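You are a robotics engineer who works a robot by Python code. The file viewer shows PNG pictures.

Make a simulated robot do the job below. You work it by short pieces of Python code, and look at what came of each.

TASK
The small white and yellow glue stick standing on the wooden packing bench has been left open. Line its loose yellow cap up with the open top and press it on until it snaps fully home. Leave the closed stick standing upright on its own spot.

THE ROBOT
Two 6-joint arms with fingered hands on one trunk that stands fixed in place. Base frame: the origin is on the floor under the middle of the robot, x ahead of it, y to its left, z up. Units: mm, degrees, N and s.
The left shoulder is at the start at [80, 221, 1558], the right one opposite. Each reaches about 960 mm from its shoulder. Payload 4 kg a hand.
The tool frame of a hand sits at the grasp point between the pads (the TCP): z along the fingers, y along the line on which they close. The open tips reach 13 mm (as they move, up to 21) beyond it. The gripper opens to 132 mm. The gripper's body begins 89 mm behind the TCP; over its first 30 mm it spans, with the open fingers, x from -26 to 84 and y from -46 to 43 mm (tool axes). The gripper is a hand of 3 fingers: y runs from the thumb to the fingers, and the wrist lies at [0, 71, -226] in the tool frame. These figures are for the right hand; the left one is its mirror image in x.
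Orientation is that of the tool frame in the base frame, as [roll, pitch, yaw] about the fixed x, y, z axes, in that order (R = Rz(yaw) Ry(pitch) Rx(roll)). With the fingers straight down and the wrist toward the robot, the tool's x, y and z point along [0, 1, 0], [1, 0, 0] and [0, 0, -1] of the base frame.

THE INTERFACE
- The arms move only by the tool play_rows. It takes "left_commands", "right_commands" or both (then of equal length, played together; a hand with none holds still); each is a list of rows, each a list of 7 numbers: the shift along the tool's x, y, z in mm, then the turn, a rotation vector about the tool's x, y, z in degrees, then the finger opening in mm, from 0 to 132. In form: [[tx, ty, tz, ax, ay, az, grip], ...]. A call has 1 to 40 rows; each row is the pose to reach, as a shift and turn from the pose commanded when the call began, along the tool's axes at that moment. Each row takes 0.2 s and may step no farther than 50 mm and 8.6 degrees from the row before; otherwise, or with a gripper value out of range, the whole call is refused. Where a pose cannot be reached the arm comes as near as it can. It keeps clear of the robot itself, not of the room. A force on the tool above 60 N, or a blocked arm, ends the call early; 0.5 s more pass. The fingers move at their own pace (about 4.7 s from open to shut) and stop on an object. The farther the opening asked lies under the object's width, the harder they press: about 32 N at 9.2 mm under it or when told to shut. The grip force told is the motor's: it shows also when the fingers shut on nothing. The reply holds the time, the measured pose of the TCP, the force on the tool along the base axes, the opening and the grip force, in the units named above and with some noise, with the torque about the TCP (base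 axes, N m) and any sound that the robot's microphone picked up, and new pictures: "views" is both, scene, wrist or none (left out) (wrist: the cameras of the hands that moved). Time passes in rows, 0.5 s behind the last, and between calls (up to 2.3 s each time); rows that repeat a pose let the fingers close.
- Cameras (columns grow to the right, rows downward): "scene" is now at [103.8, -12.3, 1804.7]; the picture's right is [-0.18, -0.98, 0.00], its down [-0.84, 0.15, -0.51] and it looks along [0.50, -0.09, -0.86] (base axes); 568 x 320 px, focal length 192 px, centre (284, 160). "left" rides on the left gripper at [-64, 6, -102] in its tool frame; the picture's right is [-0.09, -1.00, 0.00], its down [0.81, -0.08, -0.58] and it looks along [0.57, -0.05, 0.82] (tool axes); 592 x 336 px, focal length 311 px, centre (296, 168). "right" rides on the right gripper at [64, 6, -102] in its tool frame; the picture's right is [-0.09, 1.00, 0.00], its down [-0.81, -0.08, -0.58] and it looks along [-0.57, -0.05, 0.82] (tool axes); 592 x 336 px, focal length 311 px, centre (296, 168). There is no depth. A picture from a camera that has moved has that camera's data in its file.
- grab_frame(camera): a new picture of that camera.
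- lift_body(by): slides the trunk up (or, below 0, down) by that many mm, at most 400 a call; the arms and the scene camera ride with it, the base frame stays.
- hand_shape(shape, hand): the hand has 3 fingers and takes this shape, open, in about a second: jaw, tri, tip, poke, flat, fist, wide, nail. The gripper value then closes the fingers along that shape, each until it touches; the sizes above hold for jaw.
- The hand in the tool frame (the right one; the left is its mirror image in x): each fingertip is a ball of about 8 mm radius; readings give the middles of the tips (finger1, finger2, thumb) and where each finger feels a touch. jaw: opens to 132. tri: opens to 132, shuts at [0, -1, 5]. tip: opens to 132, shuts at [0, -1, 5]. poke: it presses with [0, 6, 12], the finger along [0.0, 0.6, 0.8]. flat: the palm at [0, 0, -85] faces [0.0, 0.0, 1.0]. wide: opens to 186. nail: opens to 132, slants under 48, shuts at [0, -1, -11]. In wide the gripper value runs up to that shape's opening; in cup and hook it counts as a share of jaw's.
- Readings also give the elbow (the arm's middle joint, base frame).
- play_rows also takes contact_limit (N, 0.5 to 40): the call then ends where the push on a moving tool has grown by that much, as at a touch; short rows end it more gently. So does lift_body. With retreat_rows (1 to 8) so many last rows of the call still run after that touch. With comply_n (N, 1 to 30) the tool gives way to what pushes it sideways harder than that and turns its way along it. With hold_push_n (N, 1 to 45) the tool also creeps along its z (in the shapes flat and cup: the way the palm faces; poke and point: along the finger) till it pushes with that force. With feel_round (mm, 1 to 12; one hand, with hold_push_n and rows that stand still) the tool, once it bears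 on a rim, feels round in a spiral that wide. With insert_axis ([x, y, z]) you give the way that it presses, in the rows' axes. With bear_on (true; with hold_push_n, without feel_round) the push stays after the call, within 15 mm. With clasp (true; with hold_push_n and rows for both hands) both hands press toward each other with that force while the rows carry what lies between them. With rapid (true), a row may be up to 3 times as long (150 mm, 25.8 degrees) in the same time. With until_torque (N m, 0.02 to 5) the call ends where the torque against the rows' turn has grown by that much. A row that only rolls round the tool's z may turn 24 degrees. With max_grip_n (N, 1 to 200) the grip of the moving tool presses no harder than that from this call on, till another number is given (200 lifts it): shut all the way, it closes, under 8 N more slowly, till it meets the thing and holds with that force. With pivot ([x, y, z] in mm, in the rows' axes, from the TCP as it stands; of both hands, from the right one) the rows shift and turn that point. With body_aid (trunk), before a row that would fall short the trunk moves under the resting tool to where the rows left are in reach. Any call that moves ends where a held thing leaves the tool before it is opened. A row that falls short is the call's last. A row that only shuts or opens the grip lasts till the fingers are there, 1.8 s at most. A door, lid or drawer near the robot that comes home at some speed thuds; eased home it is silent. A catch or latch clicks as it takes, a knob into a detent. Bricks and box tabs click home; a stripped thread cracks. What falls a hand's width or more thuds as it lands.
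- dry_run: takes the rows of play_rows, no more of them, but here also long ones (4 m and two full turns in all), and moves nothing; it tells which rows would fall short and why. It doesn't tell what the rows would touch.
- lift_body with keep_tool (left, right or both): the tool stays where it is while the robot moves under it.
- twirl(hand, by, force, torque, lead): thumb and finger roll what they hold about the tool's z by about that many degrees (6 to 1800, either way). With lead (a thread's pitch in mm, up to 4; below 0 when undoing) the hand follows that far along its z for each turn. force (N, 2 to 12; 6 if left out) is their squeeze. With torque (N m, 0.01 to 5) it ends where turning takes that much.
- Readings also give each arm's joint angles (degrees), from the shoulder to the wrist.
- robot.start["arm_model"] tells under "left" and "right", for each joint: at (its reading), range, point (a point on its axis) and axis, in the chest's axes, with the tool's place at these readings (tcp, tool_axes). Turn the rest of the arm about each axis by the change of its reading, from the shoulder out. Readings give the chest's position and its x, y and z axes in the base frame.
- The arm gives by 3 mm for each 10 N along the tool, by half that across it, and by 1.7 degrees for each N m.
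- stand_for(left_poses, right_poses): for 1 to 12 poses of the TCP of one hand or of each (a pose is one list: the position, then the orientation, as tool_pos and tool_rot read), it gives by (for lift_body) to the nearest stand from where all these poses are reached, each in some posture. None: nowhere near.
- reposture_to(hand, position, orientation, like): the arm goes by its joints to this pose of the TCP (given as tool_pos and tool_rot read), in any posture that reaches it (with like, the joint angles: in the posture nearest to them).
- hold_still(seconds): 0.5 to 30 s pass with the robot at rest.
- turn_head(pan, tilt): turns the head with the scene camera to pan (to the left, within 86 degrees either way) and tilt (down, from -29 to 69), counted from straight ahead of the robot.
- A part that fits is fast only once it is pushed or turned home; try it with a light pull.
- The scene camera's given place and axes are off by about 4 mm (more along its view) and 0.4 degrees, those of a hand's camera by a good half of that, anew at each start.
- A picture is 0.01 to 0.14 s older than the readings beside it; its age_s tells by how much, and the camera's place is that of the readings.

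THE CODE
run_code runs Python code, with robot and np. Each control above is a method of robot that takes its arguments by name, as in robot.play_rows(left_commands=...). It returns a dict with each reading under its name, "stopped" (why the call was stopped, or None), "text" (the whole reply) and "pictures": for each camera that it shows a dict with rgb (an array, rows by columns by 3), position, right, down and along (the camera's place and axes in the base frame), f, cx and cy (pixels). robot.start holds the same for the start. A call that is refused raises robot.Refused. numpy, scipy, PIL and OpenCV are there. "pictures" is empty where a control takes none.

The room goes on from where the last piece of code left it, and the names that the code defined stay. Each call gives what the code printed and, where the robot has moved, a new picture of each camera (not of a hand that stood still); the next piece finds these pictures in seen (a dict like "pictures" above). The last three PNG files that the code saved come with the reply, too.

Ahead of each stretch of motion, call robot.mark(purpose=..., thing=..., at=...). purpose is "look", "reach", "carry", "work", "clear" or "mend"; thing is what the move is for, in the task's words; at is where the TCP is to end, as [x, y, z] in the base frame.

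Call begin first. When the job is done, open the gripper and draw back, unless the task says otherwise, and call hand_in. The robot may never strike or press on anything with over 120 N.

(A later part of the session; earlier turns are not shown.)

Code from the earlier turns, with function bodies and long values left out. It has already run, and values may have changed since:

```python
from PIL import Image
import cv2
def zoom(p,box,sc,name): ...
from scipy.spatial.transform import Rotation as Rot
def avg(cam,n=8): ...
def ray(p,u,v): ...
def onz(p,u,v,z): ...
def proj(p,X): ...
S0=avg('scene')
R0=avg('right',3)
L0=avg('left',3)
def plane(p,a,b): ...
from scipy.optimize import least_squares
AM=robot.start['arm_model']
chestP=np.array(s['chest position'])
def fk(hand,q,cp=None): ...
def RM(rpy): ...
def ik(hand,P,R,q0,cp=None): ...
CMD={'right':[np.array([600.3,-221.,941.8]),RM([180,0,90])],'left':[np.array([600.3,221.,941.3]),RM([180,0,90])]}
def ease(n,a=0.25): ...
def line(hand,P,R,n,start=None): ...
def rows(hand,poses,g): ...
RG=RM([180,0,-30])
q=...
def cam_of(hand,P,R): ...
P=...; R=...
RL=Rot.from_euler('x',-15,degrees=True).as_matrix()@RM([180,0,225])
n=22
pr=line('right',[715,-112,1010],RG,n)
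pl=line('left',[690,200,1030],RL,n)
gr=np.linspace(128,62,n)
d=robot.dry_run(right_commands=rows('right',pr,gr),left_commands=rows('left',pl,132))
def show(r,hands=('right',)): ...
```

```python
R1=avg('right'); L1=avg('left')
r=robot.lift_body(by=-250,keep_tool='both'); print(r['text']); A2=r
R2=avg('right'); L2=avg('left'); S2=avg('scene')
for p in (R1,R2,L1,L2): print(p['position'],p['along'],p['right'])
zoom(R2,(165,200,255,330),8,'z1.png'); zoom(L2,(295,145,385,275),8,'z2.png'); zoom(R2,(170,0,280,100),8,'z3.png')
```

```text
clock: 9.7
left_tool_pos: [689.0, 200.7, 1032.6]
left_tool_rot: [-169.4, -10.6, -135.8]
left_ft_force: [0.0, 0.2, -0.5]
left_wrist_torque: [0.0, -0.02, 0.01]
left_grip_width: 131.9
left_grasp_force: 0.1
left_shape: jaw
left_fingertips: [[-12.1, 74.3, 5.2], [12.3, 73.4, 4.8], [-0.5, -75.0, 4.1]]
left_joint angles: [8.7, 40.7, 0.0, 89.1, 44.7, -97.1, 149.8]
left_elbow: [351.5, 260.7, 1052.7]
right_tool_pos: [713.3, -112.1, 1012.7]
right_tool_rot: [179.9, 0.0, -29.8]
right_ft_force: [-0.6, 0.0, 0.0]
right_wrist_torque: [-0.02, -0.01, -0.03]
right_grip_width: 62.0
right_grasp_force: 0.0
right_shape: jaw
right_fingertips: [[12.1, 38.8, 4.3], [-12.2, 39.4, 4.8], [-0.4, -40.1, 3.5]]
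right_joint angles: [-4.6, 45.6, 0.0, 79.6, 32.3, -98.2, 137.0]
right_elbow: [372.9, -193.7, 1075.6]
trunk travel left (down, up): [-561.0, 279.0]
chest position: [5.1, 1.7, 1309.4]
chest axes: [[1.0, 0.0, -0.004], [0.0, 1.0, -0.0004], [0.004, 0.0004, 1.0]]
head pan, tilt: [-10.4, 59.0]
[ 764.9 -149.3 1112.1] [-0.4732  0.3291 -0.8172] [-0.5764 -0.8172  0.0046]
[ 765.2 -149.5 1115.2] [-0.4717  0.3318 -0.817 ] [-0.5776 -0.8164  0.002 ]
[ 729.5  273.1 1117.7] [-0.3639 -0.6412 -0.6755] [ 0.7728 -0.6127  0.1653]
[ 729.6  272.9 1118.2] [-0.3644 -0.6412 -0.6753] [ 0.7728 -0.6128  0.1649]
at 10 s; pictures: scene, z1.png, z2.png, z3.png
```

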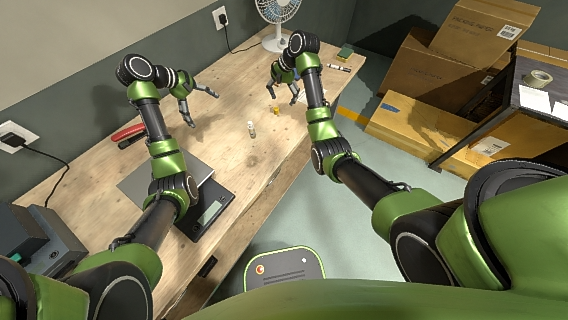

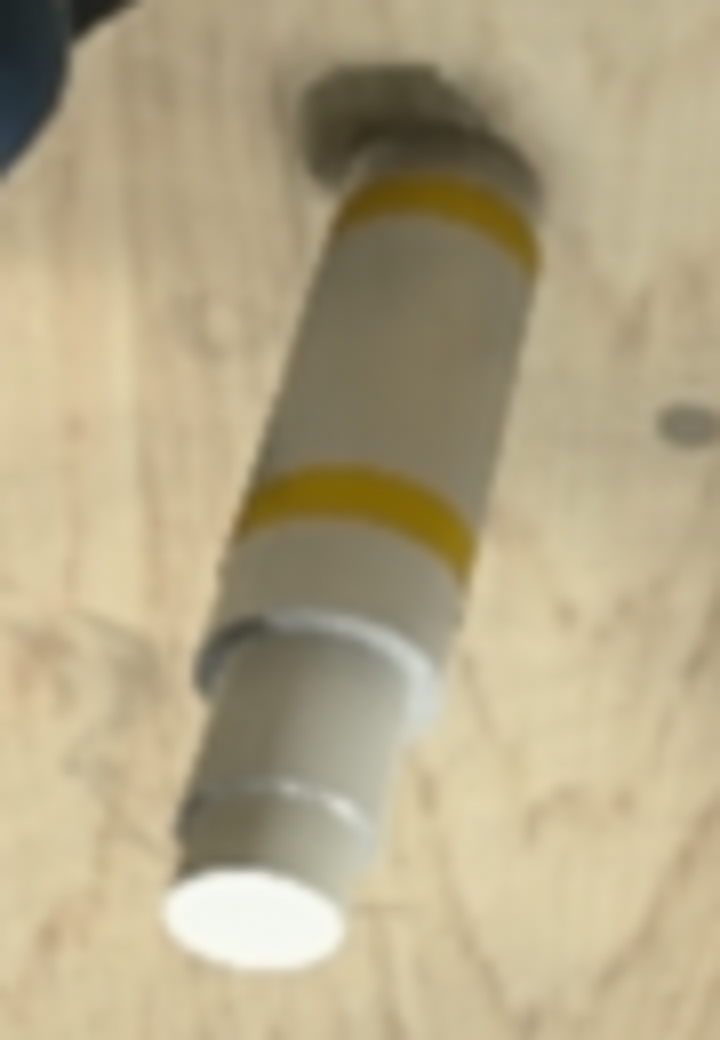

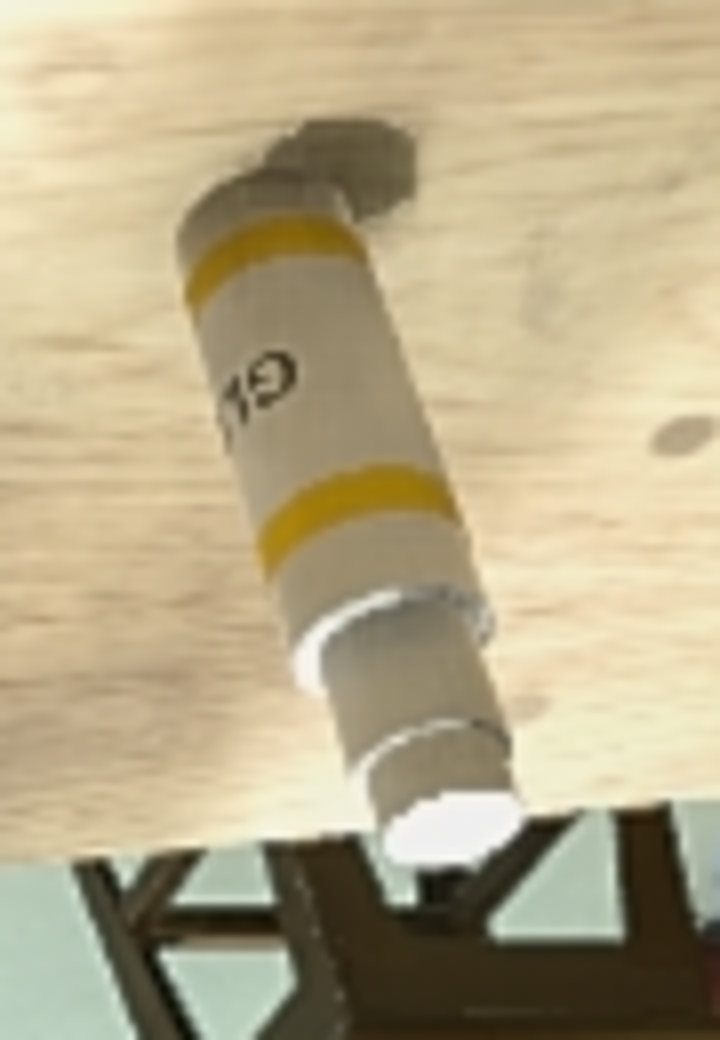

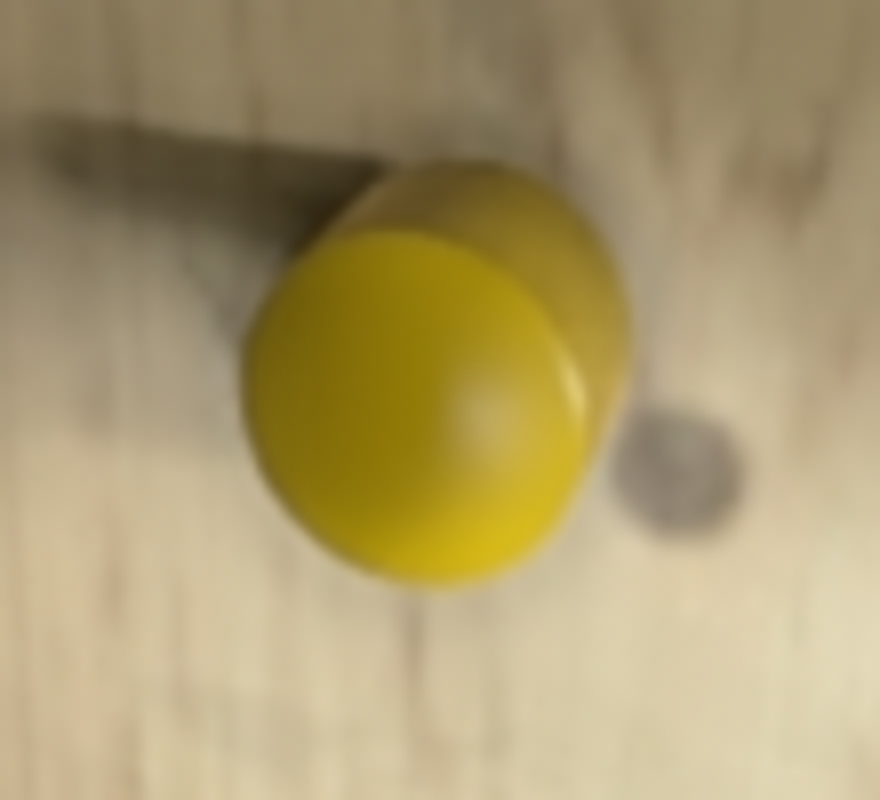

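```python
def tri(obs):
    A=np.zeros((3,3)); b=np.zeros(3)
    for p,uv in obs:
        d=ray(p,*uv); M=np.eye(3)-np.outer(d,d); A+=M; b+=M@p['position']
    X=np.linalg.solve(A,b); return X.round(1),[ (proj(p,X)-uv).round(1) for p,uv in obs]
Rz=lambda u,v:(165+u/8,200+v/8); Lz=lambda u,v:(295+u/8,145+v/8); Cz=lambda u,v:(170+u/8,v/8)
print('top',tri([(R2,Rz(254,920)),(L2,Lz(453,828))]))
print('knot',tri([(R2,Rz(688,425)),(L2,Lz(682,435))]))
print('shoulder',tri([(R2,Rz(318,688)),(L2,Lz(393,645))]))
print('neck',tri([(R2,Rz(278,842)),(L2,Lz(433,768))]))
print('base',tri([(R2,Rz(445,195)),(L2,Lz(265,228))]))
def circ(c,r,z,n=90):
    a=np.linspace(0,2*np.pi,n); return np.c_[c[0]+r*np.cos(a),c[1]+r*np.sin(a),np.full(n,z)]
def fitc(pts):
    pts=np.array(pts)[:,:2]; o=least_squares(lambda x:np.linalg.norm(pts-x[:2],axis=1)-x[2],[*pts.mean(0),12]); return o.x.round(2),np.abs(o.fun).max().round(2)
top=[(241,380),(280,275),(390,230),(500,265),(570,355),(588,440),(540,545),(440,590),(330,555),(265,475)]
bot=[(380,180),(470,158),(560,195),(615,265),(632,340)]
for z in [895,900,905,910]: print('captop',z,fitc([onz(R2,*Cz(*t),z) for t in top]))
for z in [865,870,875]: print('capbot',z,fitc([onz(R2,*Cz(*t),z) for t in bot]))
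zoom(S2,(235,95,295,145),16,'z1.png')
```

```text
top (array([630.2,  33.9, 992.2]), [array([-0.3, -0.7]), array([-0.2,  0.5])])
knot (array([645.8,  -8.6, 947.4]), [array([-15.2, -21.1]), array([-8.4, 17. ])])
shoulder (array([630. ,  34. , 968.3]), [array([-0.4, -0.7]), array([-0.3,  0.6])])
neck (array([630. ,  33.8, 984.6]), [array([-0.3, -0.7]), array([-0.3,  0.6])])
base (array([630.7,  34.1, 902.2]), [array([-0.4, -0.5]), array([-0.3,  0.4])])
captop 895 (array([746.88, -74.83,  14.79]), np.float64(0.24))
captop 900 (array([747.3 , -76.52,  14.45]), np.float64(0.24))
captop 905 (array([747.71, -78.22,  14.12]), np.float64(0.23))
captop 910 (array([748.13, -79.91,  13.78]), np.float64(0.23))
capbot 865 (array([747.08, -75.12,  14.81]), np.float64(0.0))
capbot 870 (array([747.44, -76.6 ,  14.52]), np.float64(0.0))
capbot 875 (array([747.81, -78.09,  14.22]), np.float64(0.0))
at 10 s; pictures: z1.png
```

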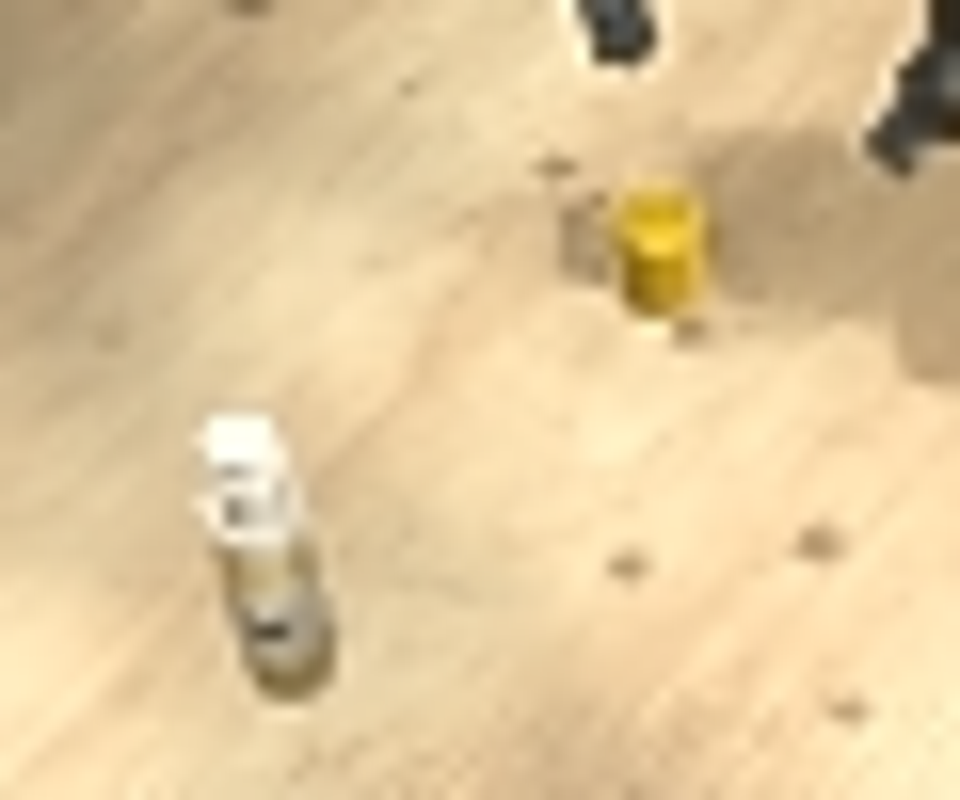

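```python
ZT=902
Sz=lambda u,v:(235+u/16,95+v/16)
print('capbot',fitc([onz(R2,*Cz(*t),ZT) for t in bot]))
for z in [926,928,930]: print('captop',z,fitc([onz(R2,*Cz(*t),z) for t in top]))
print('cap knot',tri([(R2,Cz(678,473)),(S2,Sz(688,328))]),onz(R2,*Cz(678,473),ZT),onz(S2,*Sz(688,328),ZT))
print('stick top in scene',proj(S2,[630.2,33.9,992.2]),Sz(240,438))
for uv in [(251,253),(290,163),(345,132),(307,257),(283,290)]:
    X=onz(R2,*uv,ZT); print(X.round(),proj(L2,X).round(1))
print('glue r',fitc([onz(R2,*Rz(*t),992.2) for t in [(165,910),(240,870),(310,890),(345,930),(275,969),(200,955)]]))
print('body r',fitc([onz(R2,*Rz(*t),968.3) for t in [(195,675),(230,630),(305,610),(390,635),(440,700)]]))
print('neck r',fitc([onz(R2,*Rz(*t),984.6) for t in [(178,830),(210,795),(275,780),(345,805),(380,850)]]))
print('scale before',[onz(S0,190+u/6,140+v/6,910).round() for u,v in [(343,450),(172,665)]])
zoom(S2,(100,140,260,260),6,'z1.png'); zoom(R2,(0,0,592,336),2,'z2.png'); zoom(L2,(0,0,592,336),2,'z3.png')
print([ (proj(S2,onz(S0,190+u/6,140+v/6,910))-[100,140])*6 for u,v in [(343,450),(172,665)]])
```

```text
capbot (array([749.76, -86.12,  12.62]), np.float64(0.0))
captop 926 (array([749.46, -85.34,  12.71]), np.float64(0.21))
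captop 928 (array([749.63, -86.02,  12.57]), np.float64(0.21))
captop 930 (array([749.79, -86.69,  12.44]), np.float64(0.21))
cap knot (array([729.9, -95.4, 900.5]), [array([ 5.4, -1.8]), array([-0.8, -0.2])]) [731.26998798 -92.04019243 902.        ] [726.50127376 -98.62387743 902.        ]
stick top in scene [247.77228777 121.59115626] (250.0, 122.375)
[581.  38. 902.] [290.4 195. ]
[649. -62. 902.] [381.6 200.7]
[ 648. -114.  902.] [397.5 216.1]
[542.  -6. 902.] [288.4 224.1]
[510.  49. 902.] [238.2 220.3]
glue r (array([629.22,  34.6 ,   8.11]), np.float64(0.28))
body r (array([629.27,  34.25,  11.82]), np.float64(0.37))
neck r (array([629.39,  33.79,   9.16]), np.float64(0.45))
scale before [array([368., 112., 910.]), array([239., 243., 910.])]
[array([814.18637501, 336.00004142]), array([573.66803554, 612.58373361])]
at 10 s; pictures: z1.png, z2.png, z3.png
```

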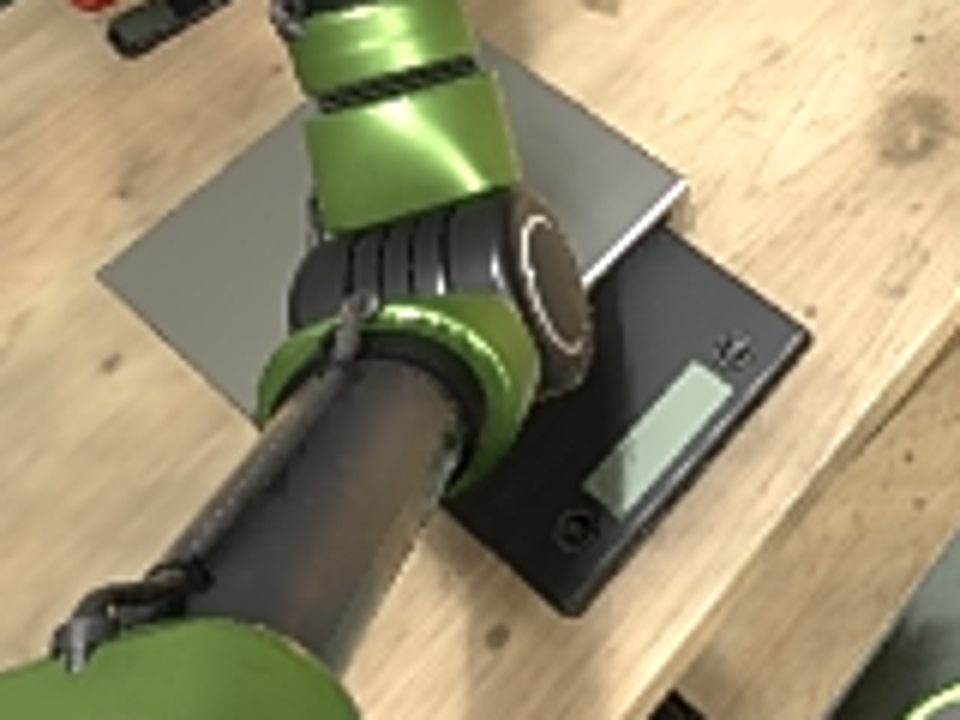

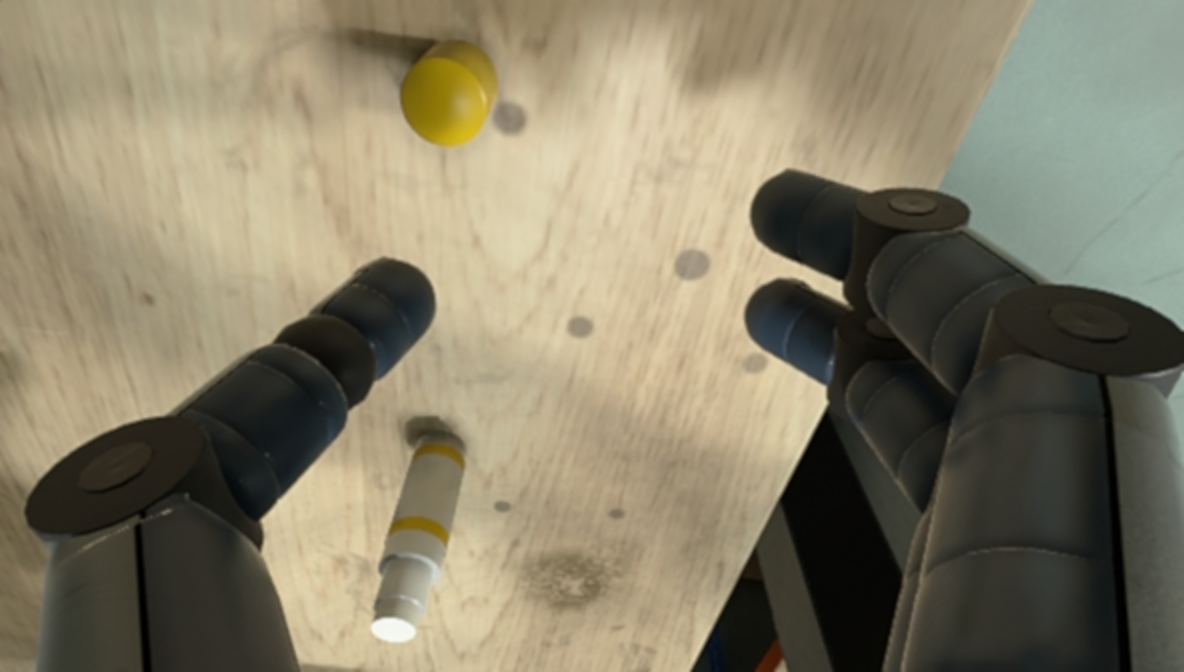

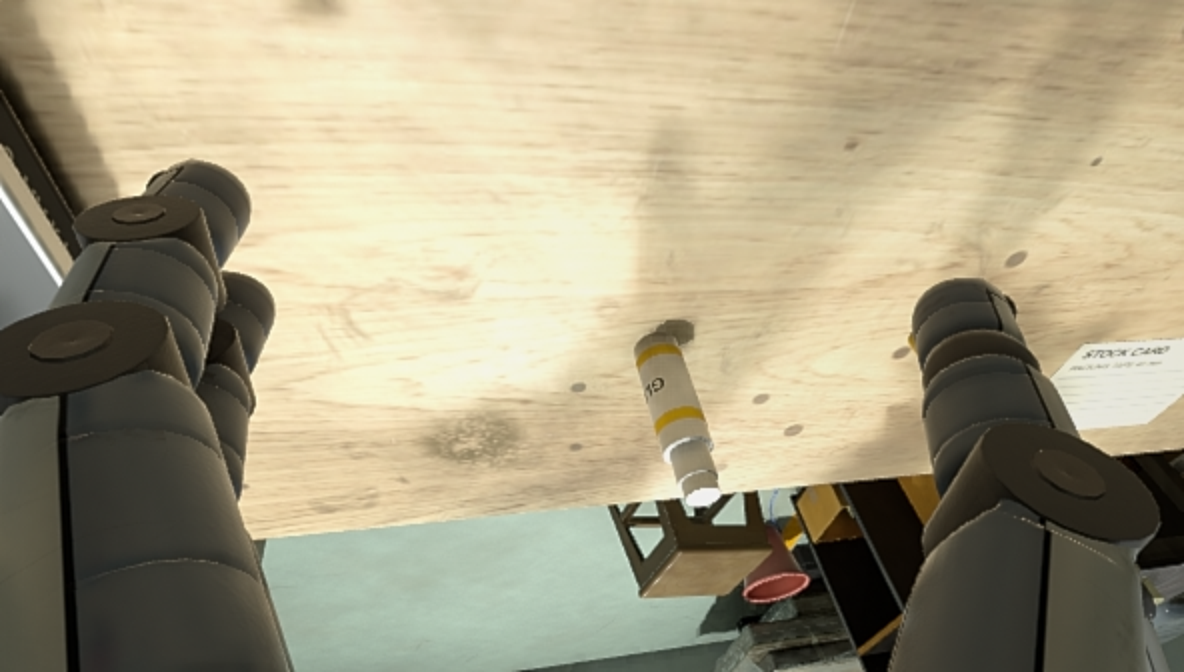

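```python
for z in [940,950,960,970]:
    print(z,[onz(L0,*uv,z).round() for uv in [(222,330),(592,160)]],[onz(S2,100+u/6,140+v/6,z).round() for u,v in [(482,42),(688,185)]])
def bez(pts,R,n):
    pts=np.array(pts,float)
    from scipy.special import comb
    k=len(pts)-1; t=np.linspace(0,1,400)[:,None]
    C=sum(comb(k,i)*t**i*(1-t)**(k-i)*pts[i] for i in range(k+1))
    L=np.r_[0,np.cumsum(np.linalg.norm(np.diff(C,axis=0),axis=1))]
    return [(np.array([np.interp(u*L[-1],L,C[:,j]) for j in range(3)]),R) for u in ease(n)]
def go(poses,g,**kw):
    r=robot.play_rows(right_commands=rows('right',poses,g),**kw)
    CMD['right']=list(poses[-1]); return r
CMD['right'][0]=np.array([713.3,-112.1,1012.0])
P0=CMD['right'][0]
ps=bez([P0,[750.4,-84.8,985],[750.4,-84.8,950]],RG,7)
print(robot.dry_run(right_commands=rows('right',ps+[(np.array([750.4,-84.8,920]),RG)],44))['text'])
robot.mark(purpose='reach',thing='yellow cap',at=[750,-85,923])
r=go(ps,np.linspace(58,42,7)); show(r); A3=r
R3=avg('right'); L3=avg('left')
print(R3['position'],R3['along'])
zoom(R3,(230,40,350,160),8,'z1.png')
```

```text
940 [array([636., 362., 940.]), array([482., 215., 940.])] [array([595., 307., 940.]), array([465., 176., 940.])]
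950 [array([634., 342., 950.]), array([494., 209., 950.])] [array([587., 302., 950.]), array([459., 173., 950.])]
960 [array([631., 322., 960.]), array([506., 204., 960.])] [array([579., 297., 960.]), array([454., 170., 960.])]
970 [array([628., 303., 970.]), array([518., 198., 970.])] [array([571., 291., 970.]), array([448., 167., 970.])]
every row is in reach
right fingertips at the last pose, as now bent (base frame): [[741.0, -124.0, 915.0], [720.0, -112.0, 915.0], [770.0, -50.0, 916.0]]
stopped None clock 11.6
  right tool_pos [750.2, -83.5, 950.4]
  right tool_rot [179.8, 0.1, -29.8]
  right ft_force [0.5, 0.4, -0.3]
  right wrist_torque [-0.03, 0.02, 0.0]
  right grip_width 42.5
  right grasp_force 0.0
  right fingertips [[11.9, 28.9, 4.6], [-12.5, 29.3, 5.3], [-1.2, -29.2, 4.7]]
  right joint angles [-6.8, 47.8, 0.0, 64.2, 31.0, -86.0, 131.8]
[ 800.8 -121.4 1051.6] [-0.471   0.3313 -0.8175]
at 12 s; pictures: scene, right, z1.png
```

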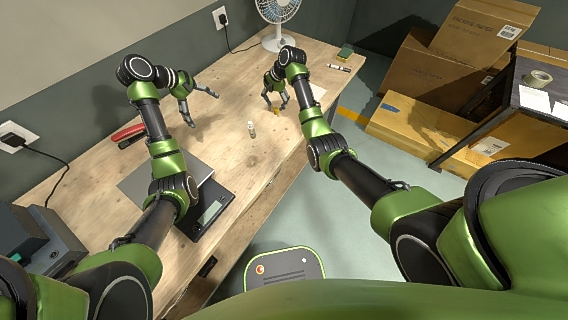

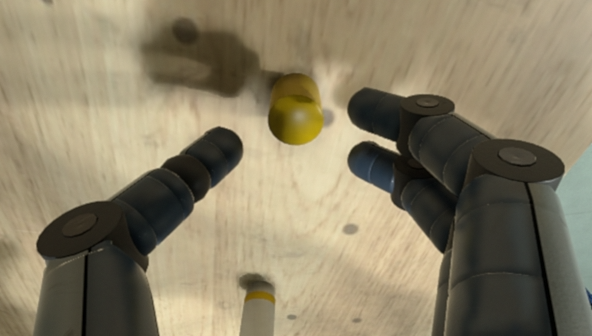

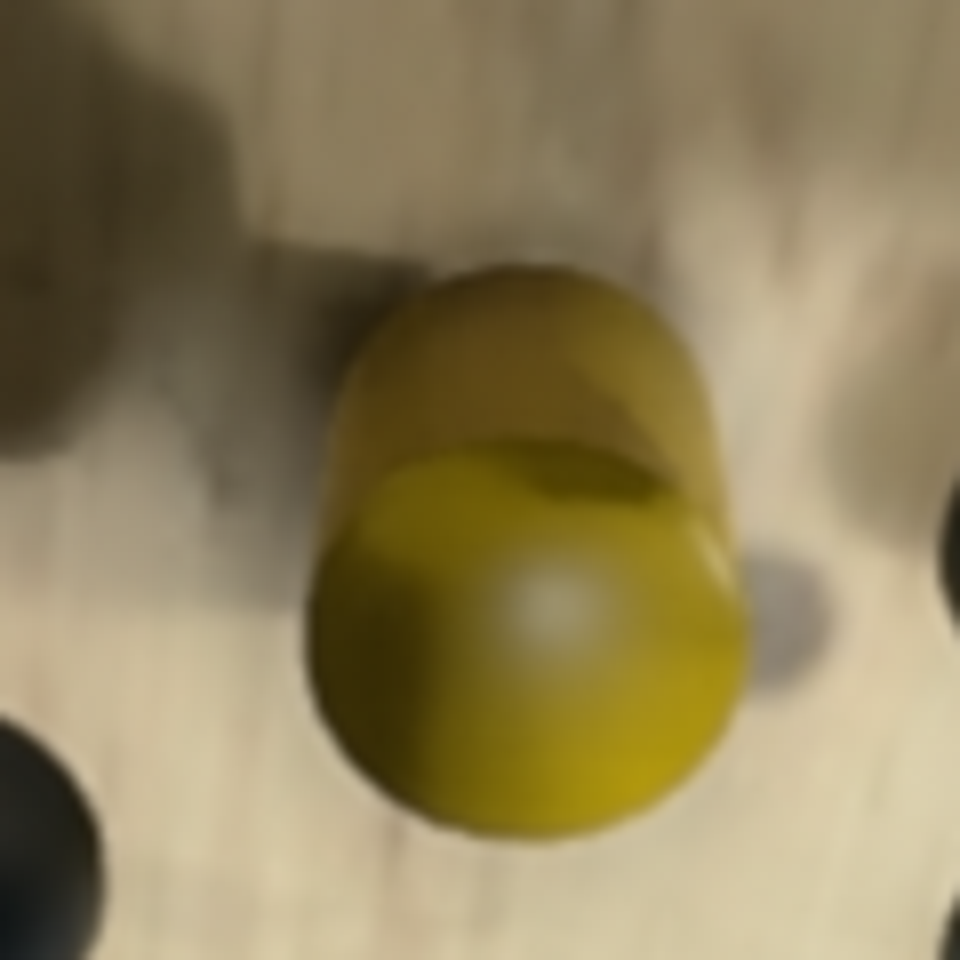

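```python
Z3=lambda u,v:(230+u/8,40+v/8)
top3=[(305,630),(330,545),(400,470),(520,440),(640,465),(715,540),(750,640),(700,760),(620,820),(530,840),(420,815),(335,735)]
bot3=[(345,385),(420,295),(530,263),(640,295),(705,380)]
for z in [898,900,902,904,906]: print('bot',z,fitc([onz(R3,*Z3(*t),z) for t in bot3]),fitc([onz(R2,*Cz(*t),z) for t in bot]))
for z in [926,928,930,932]: print('top',z,fitc([onz(R3,*Z3(*t),z) for t in top3]),fitc([onz(R2,*Cz(*t),z) for t in top]))
def overlay(p,curves,box,sc,name,ret=False):
    im=np.array(Image.fromarray(p['rgb']).crop(box).resize(((box[2]-box[0])*sc,(box[3]-box[1])*sc),Image.BICUBIC))
    for C,col in curves:
        for X in C:
            uv=(proj(p,X)-box[:2])*sc; cv2.circle(im,(int(round(uv[0])),int(round(uv[1]))),1,col,-1)
    Image.fromarray(im).save(name)
def ball(p,X,r):
    d=X-p['position']; d/=np.linalg.norm(d); a=np.cross(d,[0,0,1]); a/=np.linalg.norm(a); b=np.cross(d,a)
    return [X+r*(np.cos(t)*a+np.sin(t)*b) for t in np.linspace(0,6.28,50)]
def toolpose(p,hand='right'):
    c=cam_of(hand,np.zeros(3),np.eye(3))
    R=Rot.align_vectors([p['right'],p['down'],p['along']],[c['right'],c['down'],c['along']])[0].as_matrix()
    return p['position']-R@c['position'],R
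for p in (R0,R1,R2,R3):
    P,R=toolpose(p); print(P.round(1),Rot.from_matrix(R).as_euler('xyz',degrees=True).round(2))
overlay(R3,[(ball(R3,P+R@np.array(t),8),(255,0,0)) for t in A3['right_fingertips']]+[(circ([629.5,34.2],11.8,902),(0,0,255))],(180,60,420,330),4,'z1.png')
```

```text
bot 898 (array([749.4 , -85.3 ,  12.44]), np.float64(0.13)) (array([749.47, -84.93,  12.86]), np.float64(0.0))
bot 900 (array([750.07, -85.77,  12.28]), np.float64(0.13)) (array([749.62, -85.52,  12.74]), np.float64(0.0))
bot 902 (array([750.74, -86.24,  12.12]), np.float64(0.12)) (array([749.76, -86.12,  12.62]), np.float64(0.0))
bot 904 (array([751.41, -86.71,  11.95]), np.float64(0.12)) (array([749.91, -86.71,  12.51]), np.float64(0.0))
bot 906 (array([752.08, -87.18,  11.79]), np.float64(0.12)) (array([750.05, -87.31,  12.39]), np.float64(0.0))
top 926 (array([749.41, -85.19,  12.33]), np.float64(0.18)) (array([749.46, -85.34,  12.71]), np.float64(0.21))
top 928 (array([750.23, -85.77,  12.13]), np.float64(0.18)) (array([749.63, -86.02,  12.57]), np.float64(0.21))
top 930 (array([751.05, -86.35,  11.94]), np.float64(0.17)) (array([749.79, -86.69,  12.44]), np.float64(0.21))
top 932 (array([751.86, -86.92,  11.74]), np.float64(0.17)) (array([749.96, -87.37,  12.3 ]), np.float64(0.2))
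[ 599.9 -222.   941.7] [-1.7994e+02 -2.0000e-02  8.9960e+01]
[ 712.  -112.7 1010.1] [ 1.7969e+02  6.0000e-02 -2.9860e+01]
[ 712.5 -112.5 1013.3] [ 1.7984e+02  7.0000e-02 -2.9940e+01]
[748.2 -84.5 949.6] [ 1.7985e+02  1.0000e-02 -2.9930e+01]
at 12 s; pictures: z1.png
```

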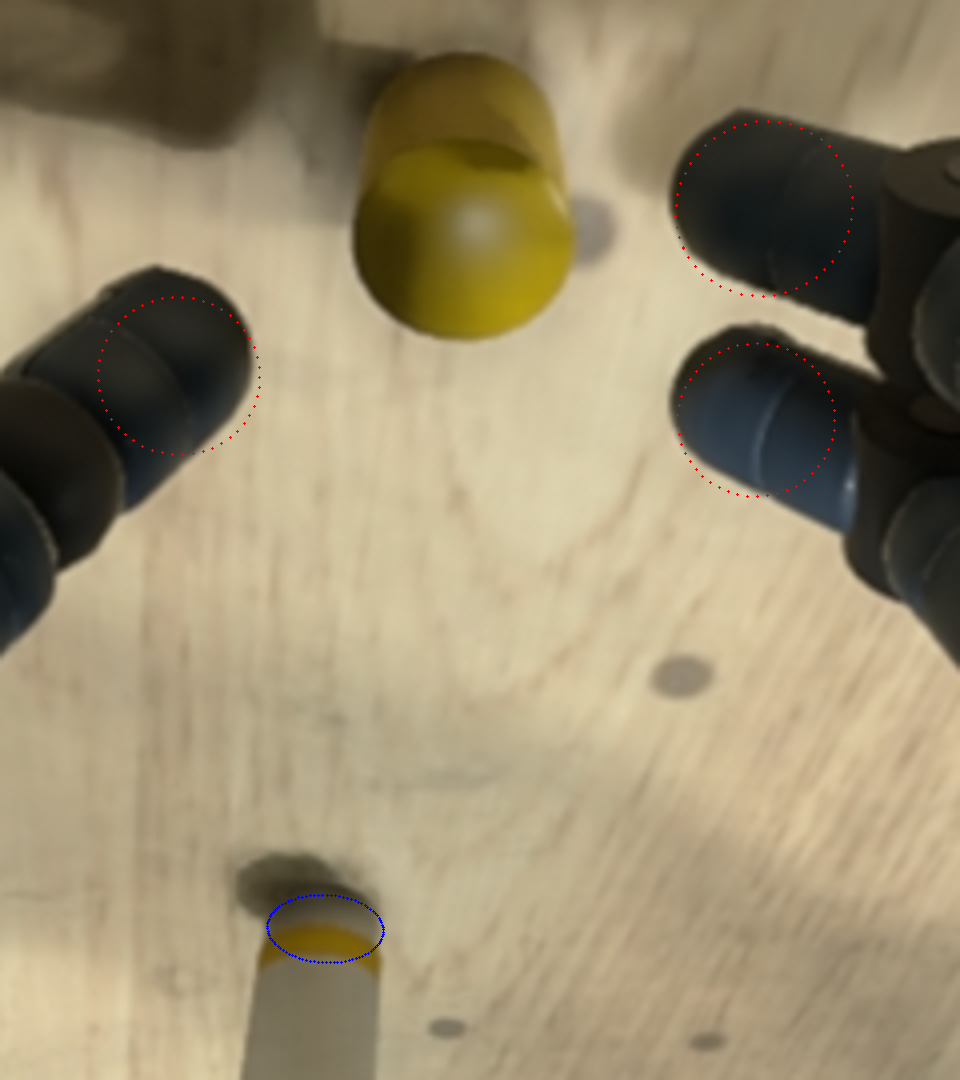

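```python
P=CMD['right'][0]+RG@np.array([1.2,-0.7,28.0])
ps=line('right',P,RG,4); ps+= [ps[-1]]*2
r=go(ps,[42,40,38,36,0,0],max_grip_n=22); print(r['text']); A4=r
R4=avg('right'); L4=avg('left')
print(toolpose(R4)[0])
zoom(R4,(220,70,380,220),6,'z1.png')
```

```text
clock: 14.2
left_tool_pos: [689.0, 200.9, 1032.1]
left_tool_rot: [-169.4, -10.6, -135.8]
left_ft_force: [1.1, -0.2, -0.5]
left_mean force: [-0.08, 0.21, 0.07]
left_wrist_torque: [-0.05, 0.0, 0.0]
left_grip_width: 131.9
left_grasp_force: 0.0
left_shape: jaw
left_fingertips: [[-12.1, 74.3, 5.2], [12.3, 73.4, 4.8], [-0.5, -75.0, 4.1]]
left_joint angles: [8.7, 40.7, 0.0, 89.1, 44.7, -97.1, 149.7]
left_elbow: [351.5, 260.7, 1052.7]
right_tool_pos: [752.5, -84.3, 922.1]
right_tool_rot: [179.8, 0.0, -29.8]
right_ft_force: [-0.4, -0.4, -0.7]
right_mean force: [0.0, -0.17, 0.15]
right_wrist_torque: [0.0, 0.02, -0.02]
right_grip_width: 16.0
right_grasp_force: 15.6
right_shape: jaw
right_fingertips: [[12.3, 13.9, 4.9], [-11.7, 17.7, 6.3], [0.6, -17.0, 3.2]]
right_touch: [[6.9, 9.2, 5.2], [-7.6, 12.4, 4.9], [-0.7, -10.8, 4.3]]
right_joint angles: [-6.7, 47.0, 0.0, 60.9, 31.2, -82.4, 129.6]
right_elbow: [375.7, -190.9, 1081.2]
right joints allow a turn about the tool's z of: [40.0, -50.0]
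trunk travel left (down, up): [-561.0, 279.0]
chest position: [4.9, 1.8, 1309.5]
chest axes: [[1.0, 0.0, -0.0038], [0.0, 1.0, -0.0004], [0.0038, 0.0004, 1.0]]
head pan, tilt: [-10.4, 59.0]
[751.09790845 -84.04157697 921.43218774]
at 14 s; pictures: scene, right, z1.png
```

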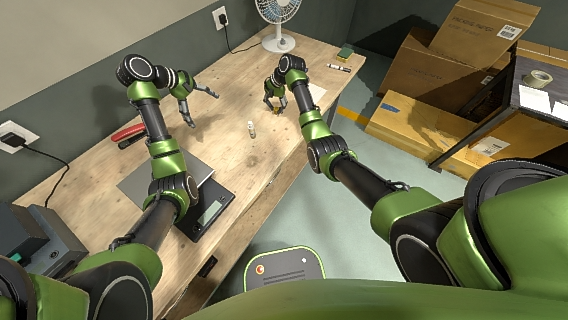

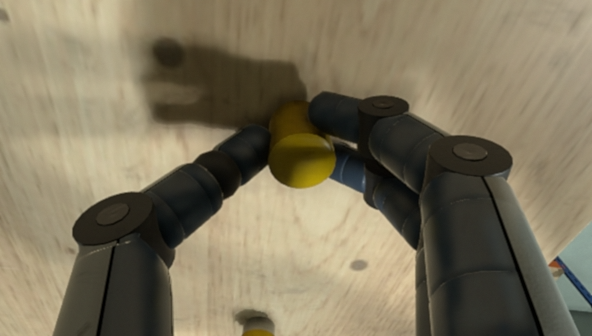

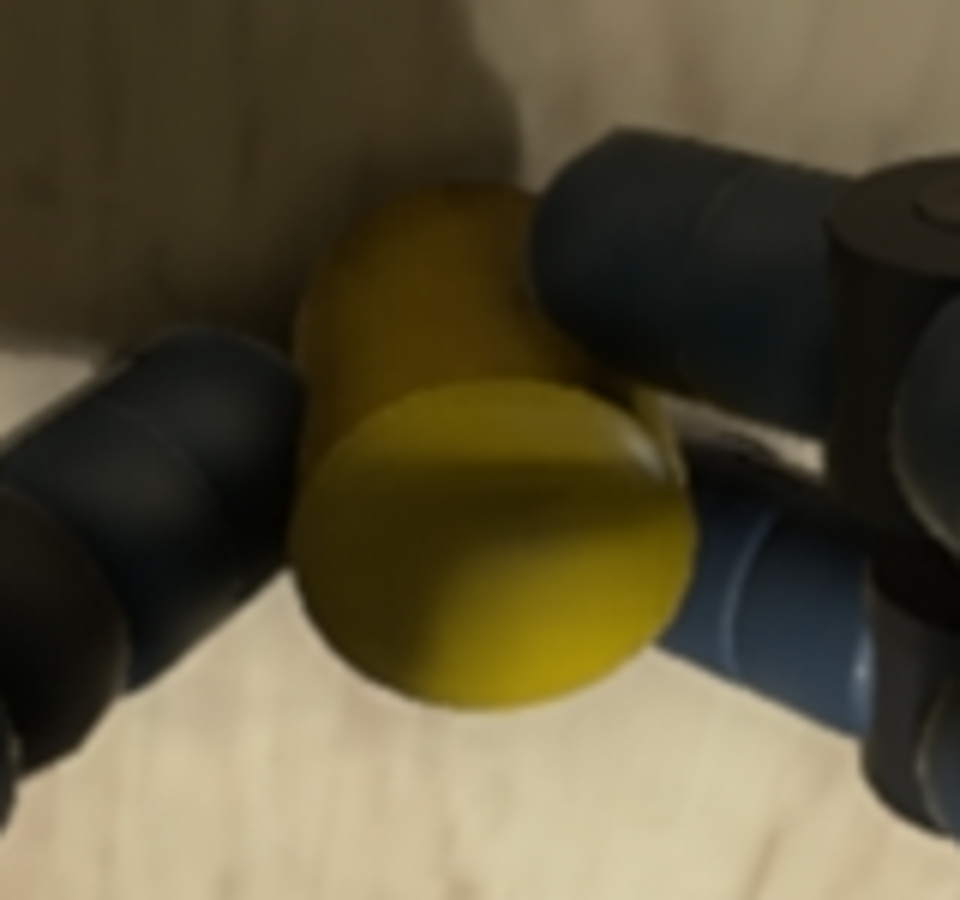

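```python
Z4=lambda u,v:(220+u/6,70+v/6)
top4=[(291,545),(320,460),(400,398),(500,377),(600,400),(670,460),(696,530),(660,635),(580,690),(480,712),(390,690),(318,625)]
bot4=[(300,315),(335,240),(400,192),(465,180),(530,193)]
print('touch',fitc(A4['right_touch']),fitc(A4['right_fingertips']))
P4,Rr4=toolpose(R4)
for z in [898,900,902]: 
    f=fitc([onz(R4,*Z4(*t),z) for t in bot4]); print('bot',z,f,(Rr4.T@(np.r_[f[0][:2],z]-P4)).round(1))
for z in [924,926,928,930]: 
    f=fitc([onz(R4,*Z4(*t),z) for t in top4]); print('top',z,f,(Rr4.T@(np.r_[f[0][:2],z]-P4)).round(1))
g=dict(R4); g['rgb']=(255*(R4['rgb']/255.)**0.5).astype(np.uint8)
zoom(g,(250,85,350,200),9,'z1.png')
```

```text
touch (array([-2.44,  1.31, 12.23]), np.float64(0.0)) (array([-1.94,  1.63, 18.8 ]), np.float64(0.0))
bot 898 (array([749.94, -84.06,  12.37]), np.float64(0.1)) [-1.   0.5 23.4]
bot 900 (array([750.79, -84.64,  12.17]), np.float64(0.1)) [ 0.   0.6 21.4]
bot 902 (array([751.65, -85.23,  11.97]), np.float64(0.1)) [ 1.1  0.7 19.4]
top 924 (array([747.24, -84.16,  12.92]), np.float64(0.27)) [-3.3  2.  -2.6]
top 926 (array([748.38, -84.89,  12.66]), np.float64(0.26)) [-1.9  2.1 -4.6]
top 928 (array([749.51, -85.63,  12.4 ]), np.float64(0.26)) [-0.6  2.2 -6.6]
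top 930 (array([750.65, -86.37,  12.14]), np.float64(0.25)) [ 0.8  2.3 -8.6]
at 14 s; pictures: z1.png
```

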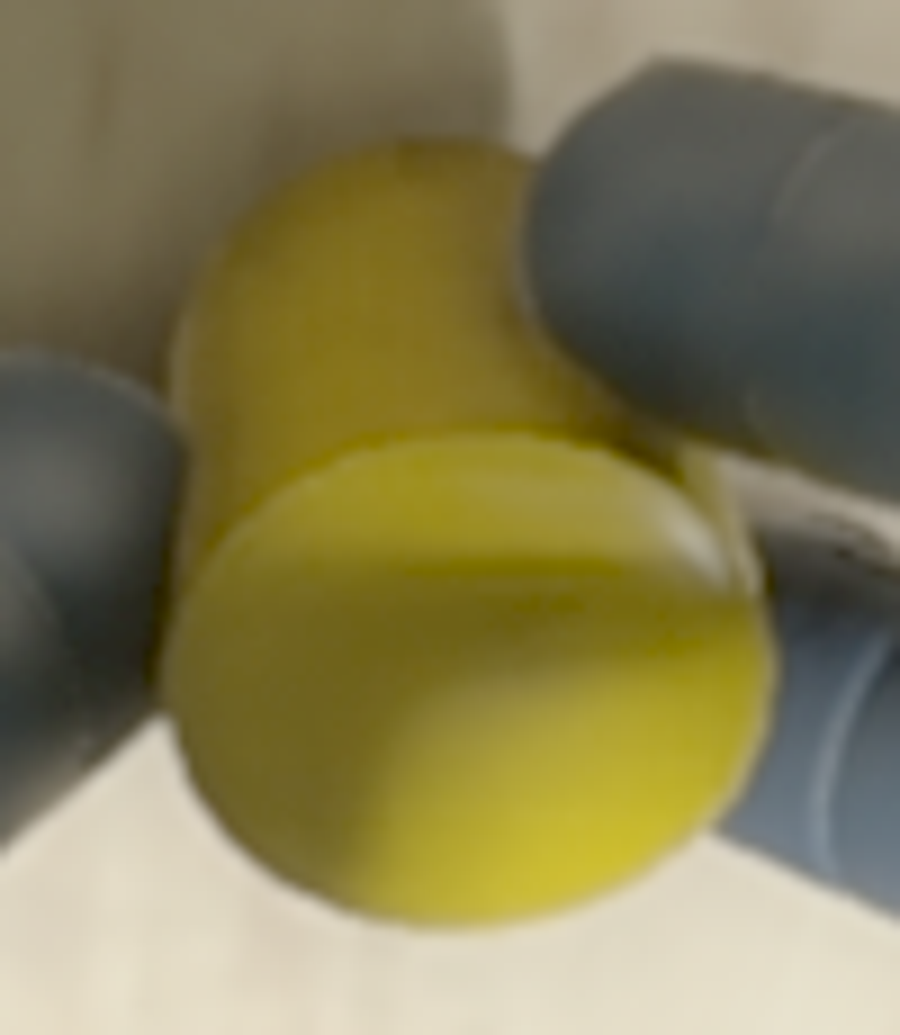

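```python
P0=CMD['right'][0]
ps=bez([P0,P0+[0,0,80],[715,-48,1045],[631.6,34,1034]],RG,13)
print(robot.dry_run(right_commands=rows('right',ps+[(np.array([631.6,34,985]),RG)],0))['text'])
robot.mark(purpose='carry',thing='yellow cap',at=[632,34,1016])
r=go(ps,0); show(r); print(r.get('right_touch')); A5=r
R5=avg('right'); L5=avg('left')
print(toolpose(R5)[0],L5['position'])
zoom(R5,(220,0,380,200),5,'z1.png'); zoom(L5,(280,150,440,336),6,'z2.png')
```

```text
every row is in reach
right fingertips at the last pose, as now bent (base frame): [[635.0, 16.0, 980.0], [613.0, 26.0, 979.0], [640.0, 49.0, 982.0]]
stopped None clock 17.2
  right tool_pos [630.1, 33.0, 1033.8]
  right tool_rot [179.8, 0.0, -29.8]
  right ft_force [0.5, 0.0, 0.4]
  right wrist_torque [0.01, 0.01, -0.01]
  right grip_width 14.9
  right grasp_force 16.0
  right fingertips [[11.9, 13.7, 5.2], [-11.7, 17.7, 6.3], [-0.1, -17.1, 4.3]]
  right joint angles [-20.7, 40.9, 0.0, 93.1, 24.4, -100.0, 152.2]
[[6.6, 10.3, 5.6], [-8.3, 12.8, 5.2], [-1.0, -10.6, 3.7]]
[ 629.56238081   33.41316432 1032.18584859] [ 729.6  273.5 1117.5]
at 17 s; pictures: scene, right, z1.png, z2.png
```

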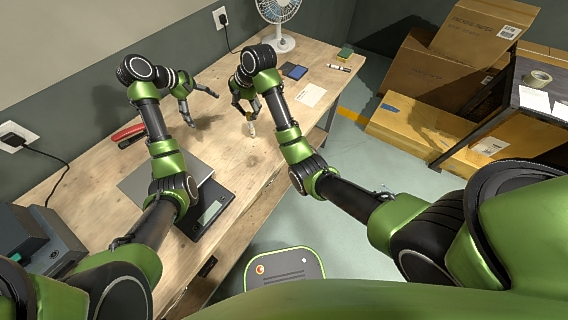

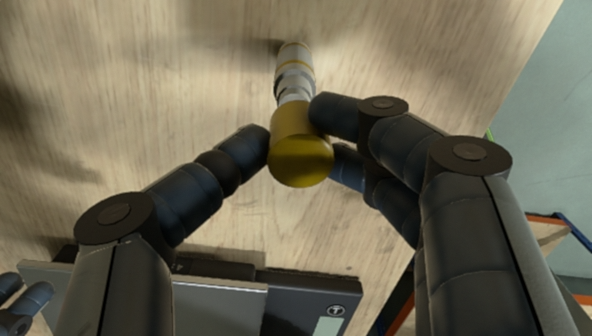

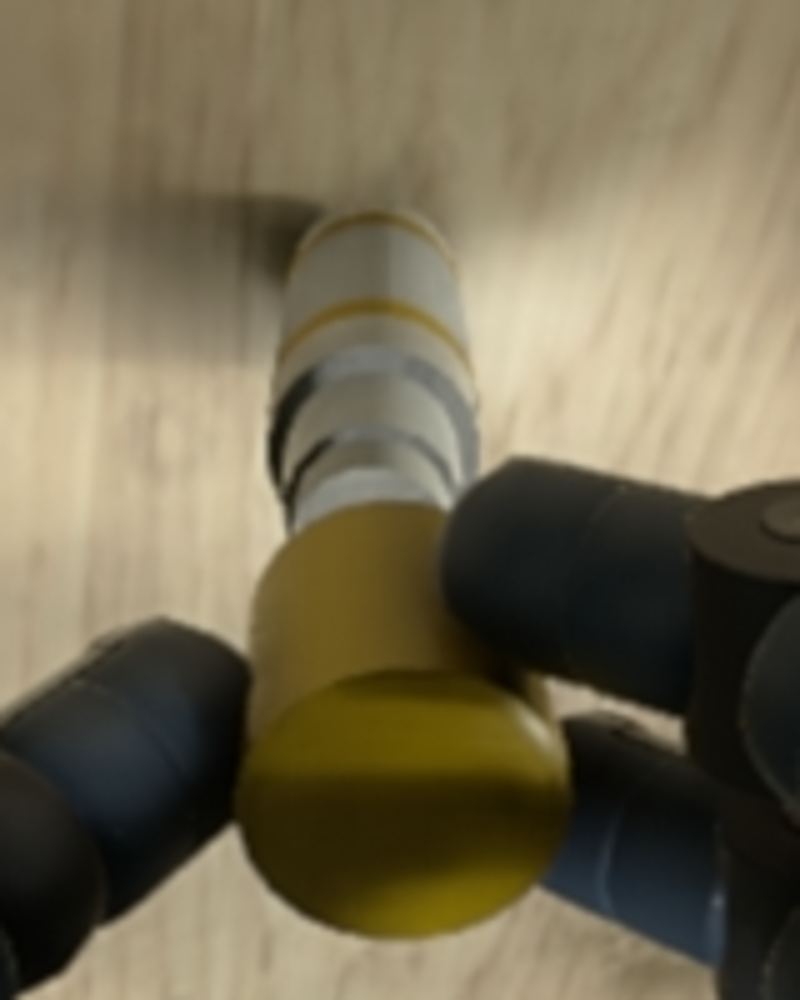

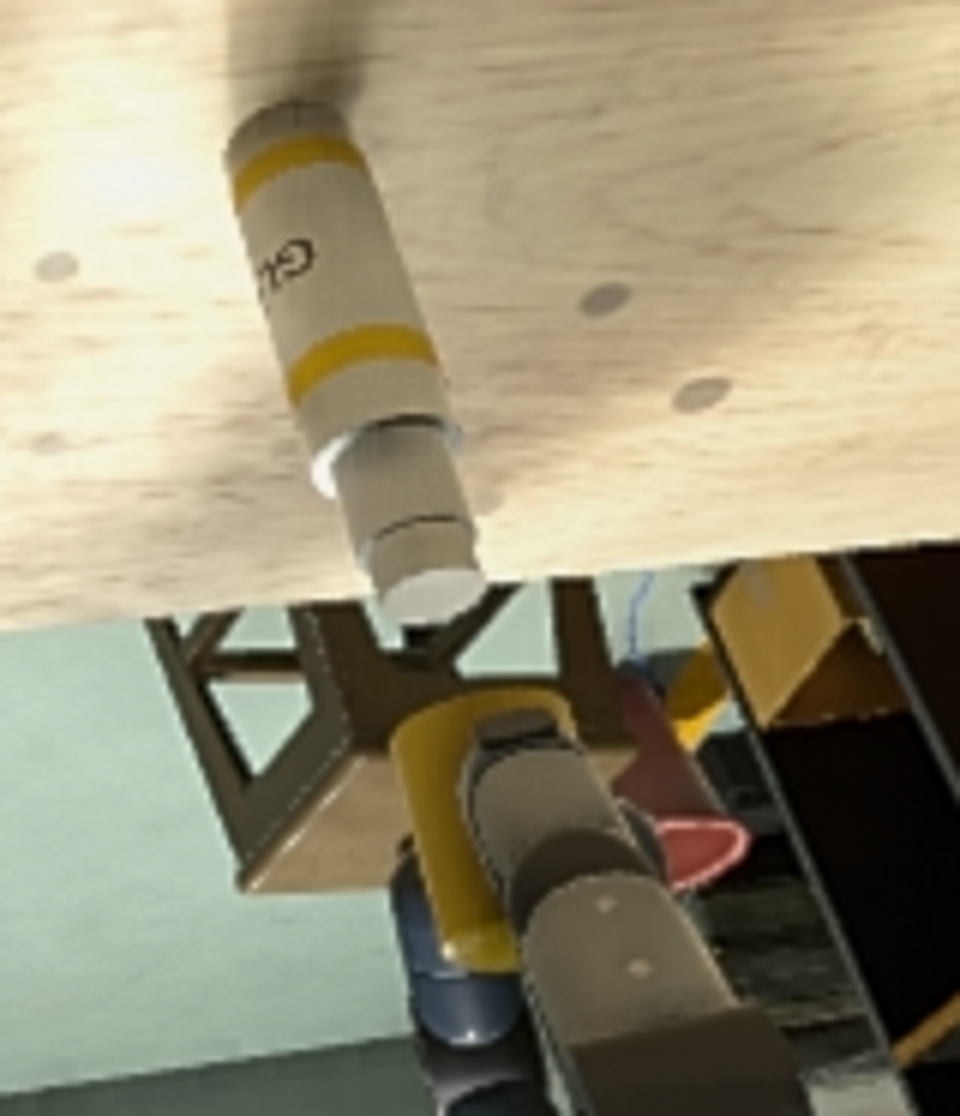

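```python
def rect(p,C,z0,z1,w=22,sc=14,zs=None,gam=0.7):
    zs=zs or sc
    h=np.r_[np.array(C[:2])-p['position'][:2],0]; h/=np.linalg.norm(h); e=np.cross(h,[0,0,1])
    a=(np.arange(2*w*sc)+.5)/sc-w; z=z1-(np.arange(int((z1-z0)*zs))+.5)/zs
    X=np.r_[C[:2],0][None,None]+a[None,:,None]*e+z[:,None,None]*np.array([0,0,1.])
    d=X-p['position']; al=d@p['along']
    u=p['cx']+p['f']*(d@p['right'])/al-.5; v=p['cy']+p['f']*(d@p['down'])/al-.5
    im=cv2.remap(p['rgb'],u.astype(np.float32),v.astype(np.float32),cv2.INTER_CUBIC)
    out=(255*(im/255.)**gam).astype(np.uint8)
    for k in [-12,0,12]: out[::6,int((k+w)*sc)]=(255,0,0); out[1::6,int((k+w)*sc)]=(255,0,0)
    for zz in range(int(z0//10+1)*10,int(z1),10):
        y=int((z1-zz)*zs); out[y,:20]=(0,0,255); cv2.putText(out,str(zz),(22,y+4),0,0.4,(0,0,255),1)
    return out,im,a,z,e
R5=avg('right',16); L5=avg('left',16)
C=[630,34]
o1,i1,a1,z1,e1=rect(R5,C,930,1065,zs=7); o2,i2,a2,z2,e2=rect(L5,C,930,1065,zs=7)
print(e1,e2)
Image.fromarray(np.hstack([o1,o2])).save('z1.png')
def edges(im,a,z,zz,guess,hw=2.5,dz=1.5):
    m=np.abs(z-zz)<dz; pr=im[m].astype(float).mean(0); g=np.linalg.norm(np.gradient(cv2.GaussianBlur(pr,(1,9),2),axis=0),axis=1)
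    out=[]
    for q in guess:
        k=np.where(np.abs(a-q)<hw)[0]; gg=g[k]; w=np.clip(gg-0.6*gg.max(),0,None); out.append(round(float((a[k]*w).sum()/w.sum()),2))
    return out
for nm,im,a,z in [('R',i1,a1,z1),('L',i2,a2,z2)]:
    for zz in [940,950,955,962,967,1013,1016,1020,1025,1030,1035,1038]:
        e=edges(im,a,z,zz,[-12,12]); print(nm,zz,e,round(np.mean(e),2),round(e[1]-e[0],2))
```

```text
[ 0.58064902  0.81415399 -0.        ] [-0.92333905  0.38398568  0.        ]
R 940 [-12.81, 12.26] -0.28 25.07
R 950 [-11.15, 11.78] 0.31 22.93
R 955 [-12.72, 11.75] -0.49 24.47
R 962 [-11.56, 11.74] 0.09 23.3
R 967 [-11.23, 11.61] 0.19 22.84
R 1013 [-9.78, 11.31] 0.77 21.09
R 1016 [-9.82, 11.31] 0.75 21.13
R 1020 [-14.31, 10.01] -2.15 24.32
R 1025 [-13.74, 10.09] -1.83 23.83
R 1030 [-13.09, 9.82] -1.63 22.91
R 1035 [-14.05, 10.14] -1.96 24.19
R 1038 [-14.42, 10.22] -2.1 24.64
L 940 [-12.85, 11.85] -0.5 24.7
L 950 [-12.85, 11.63] -0.61 24.48
L 955 [-12.96, 11.65] -0.66 24.61
L 962 [-12.1, 10.85] -0.62 22.95
L 967 [-12.77, 11.66] -0.55 24.43
L 1013 [-13.77, 11.75] -1.01 25.52
L 1016 [-13.22, 10.85] -1.19 24.07
L 1020 [-14.14, 11.11] -1.52 25.25
L 1025 [-13.92, 12.22] -0.85 26.14
L 1030 [-14.05, 12.26] -0.9 26.31
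L 1035 [-11.87, 12.32] 0.23 24.19
L 1038 [-10.79, 12.23] 0.72 23.02
at 17 s; pictures: z1.png
```

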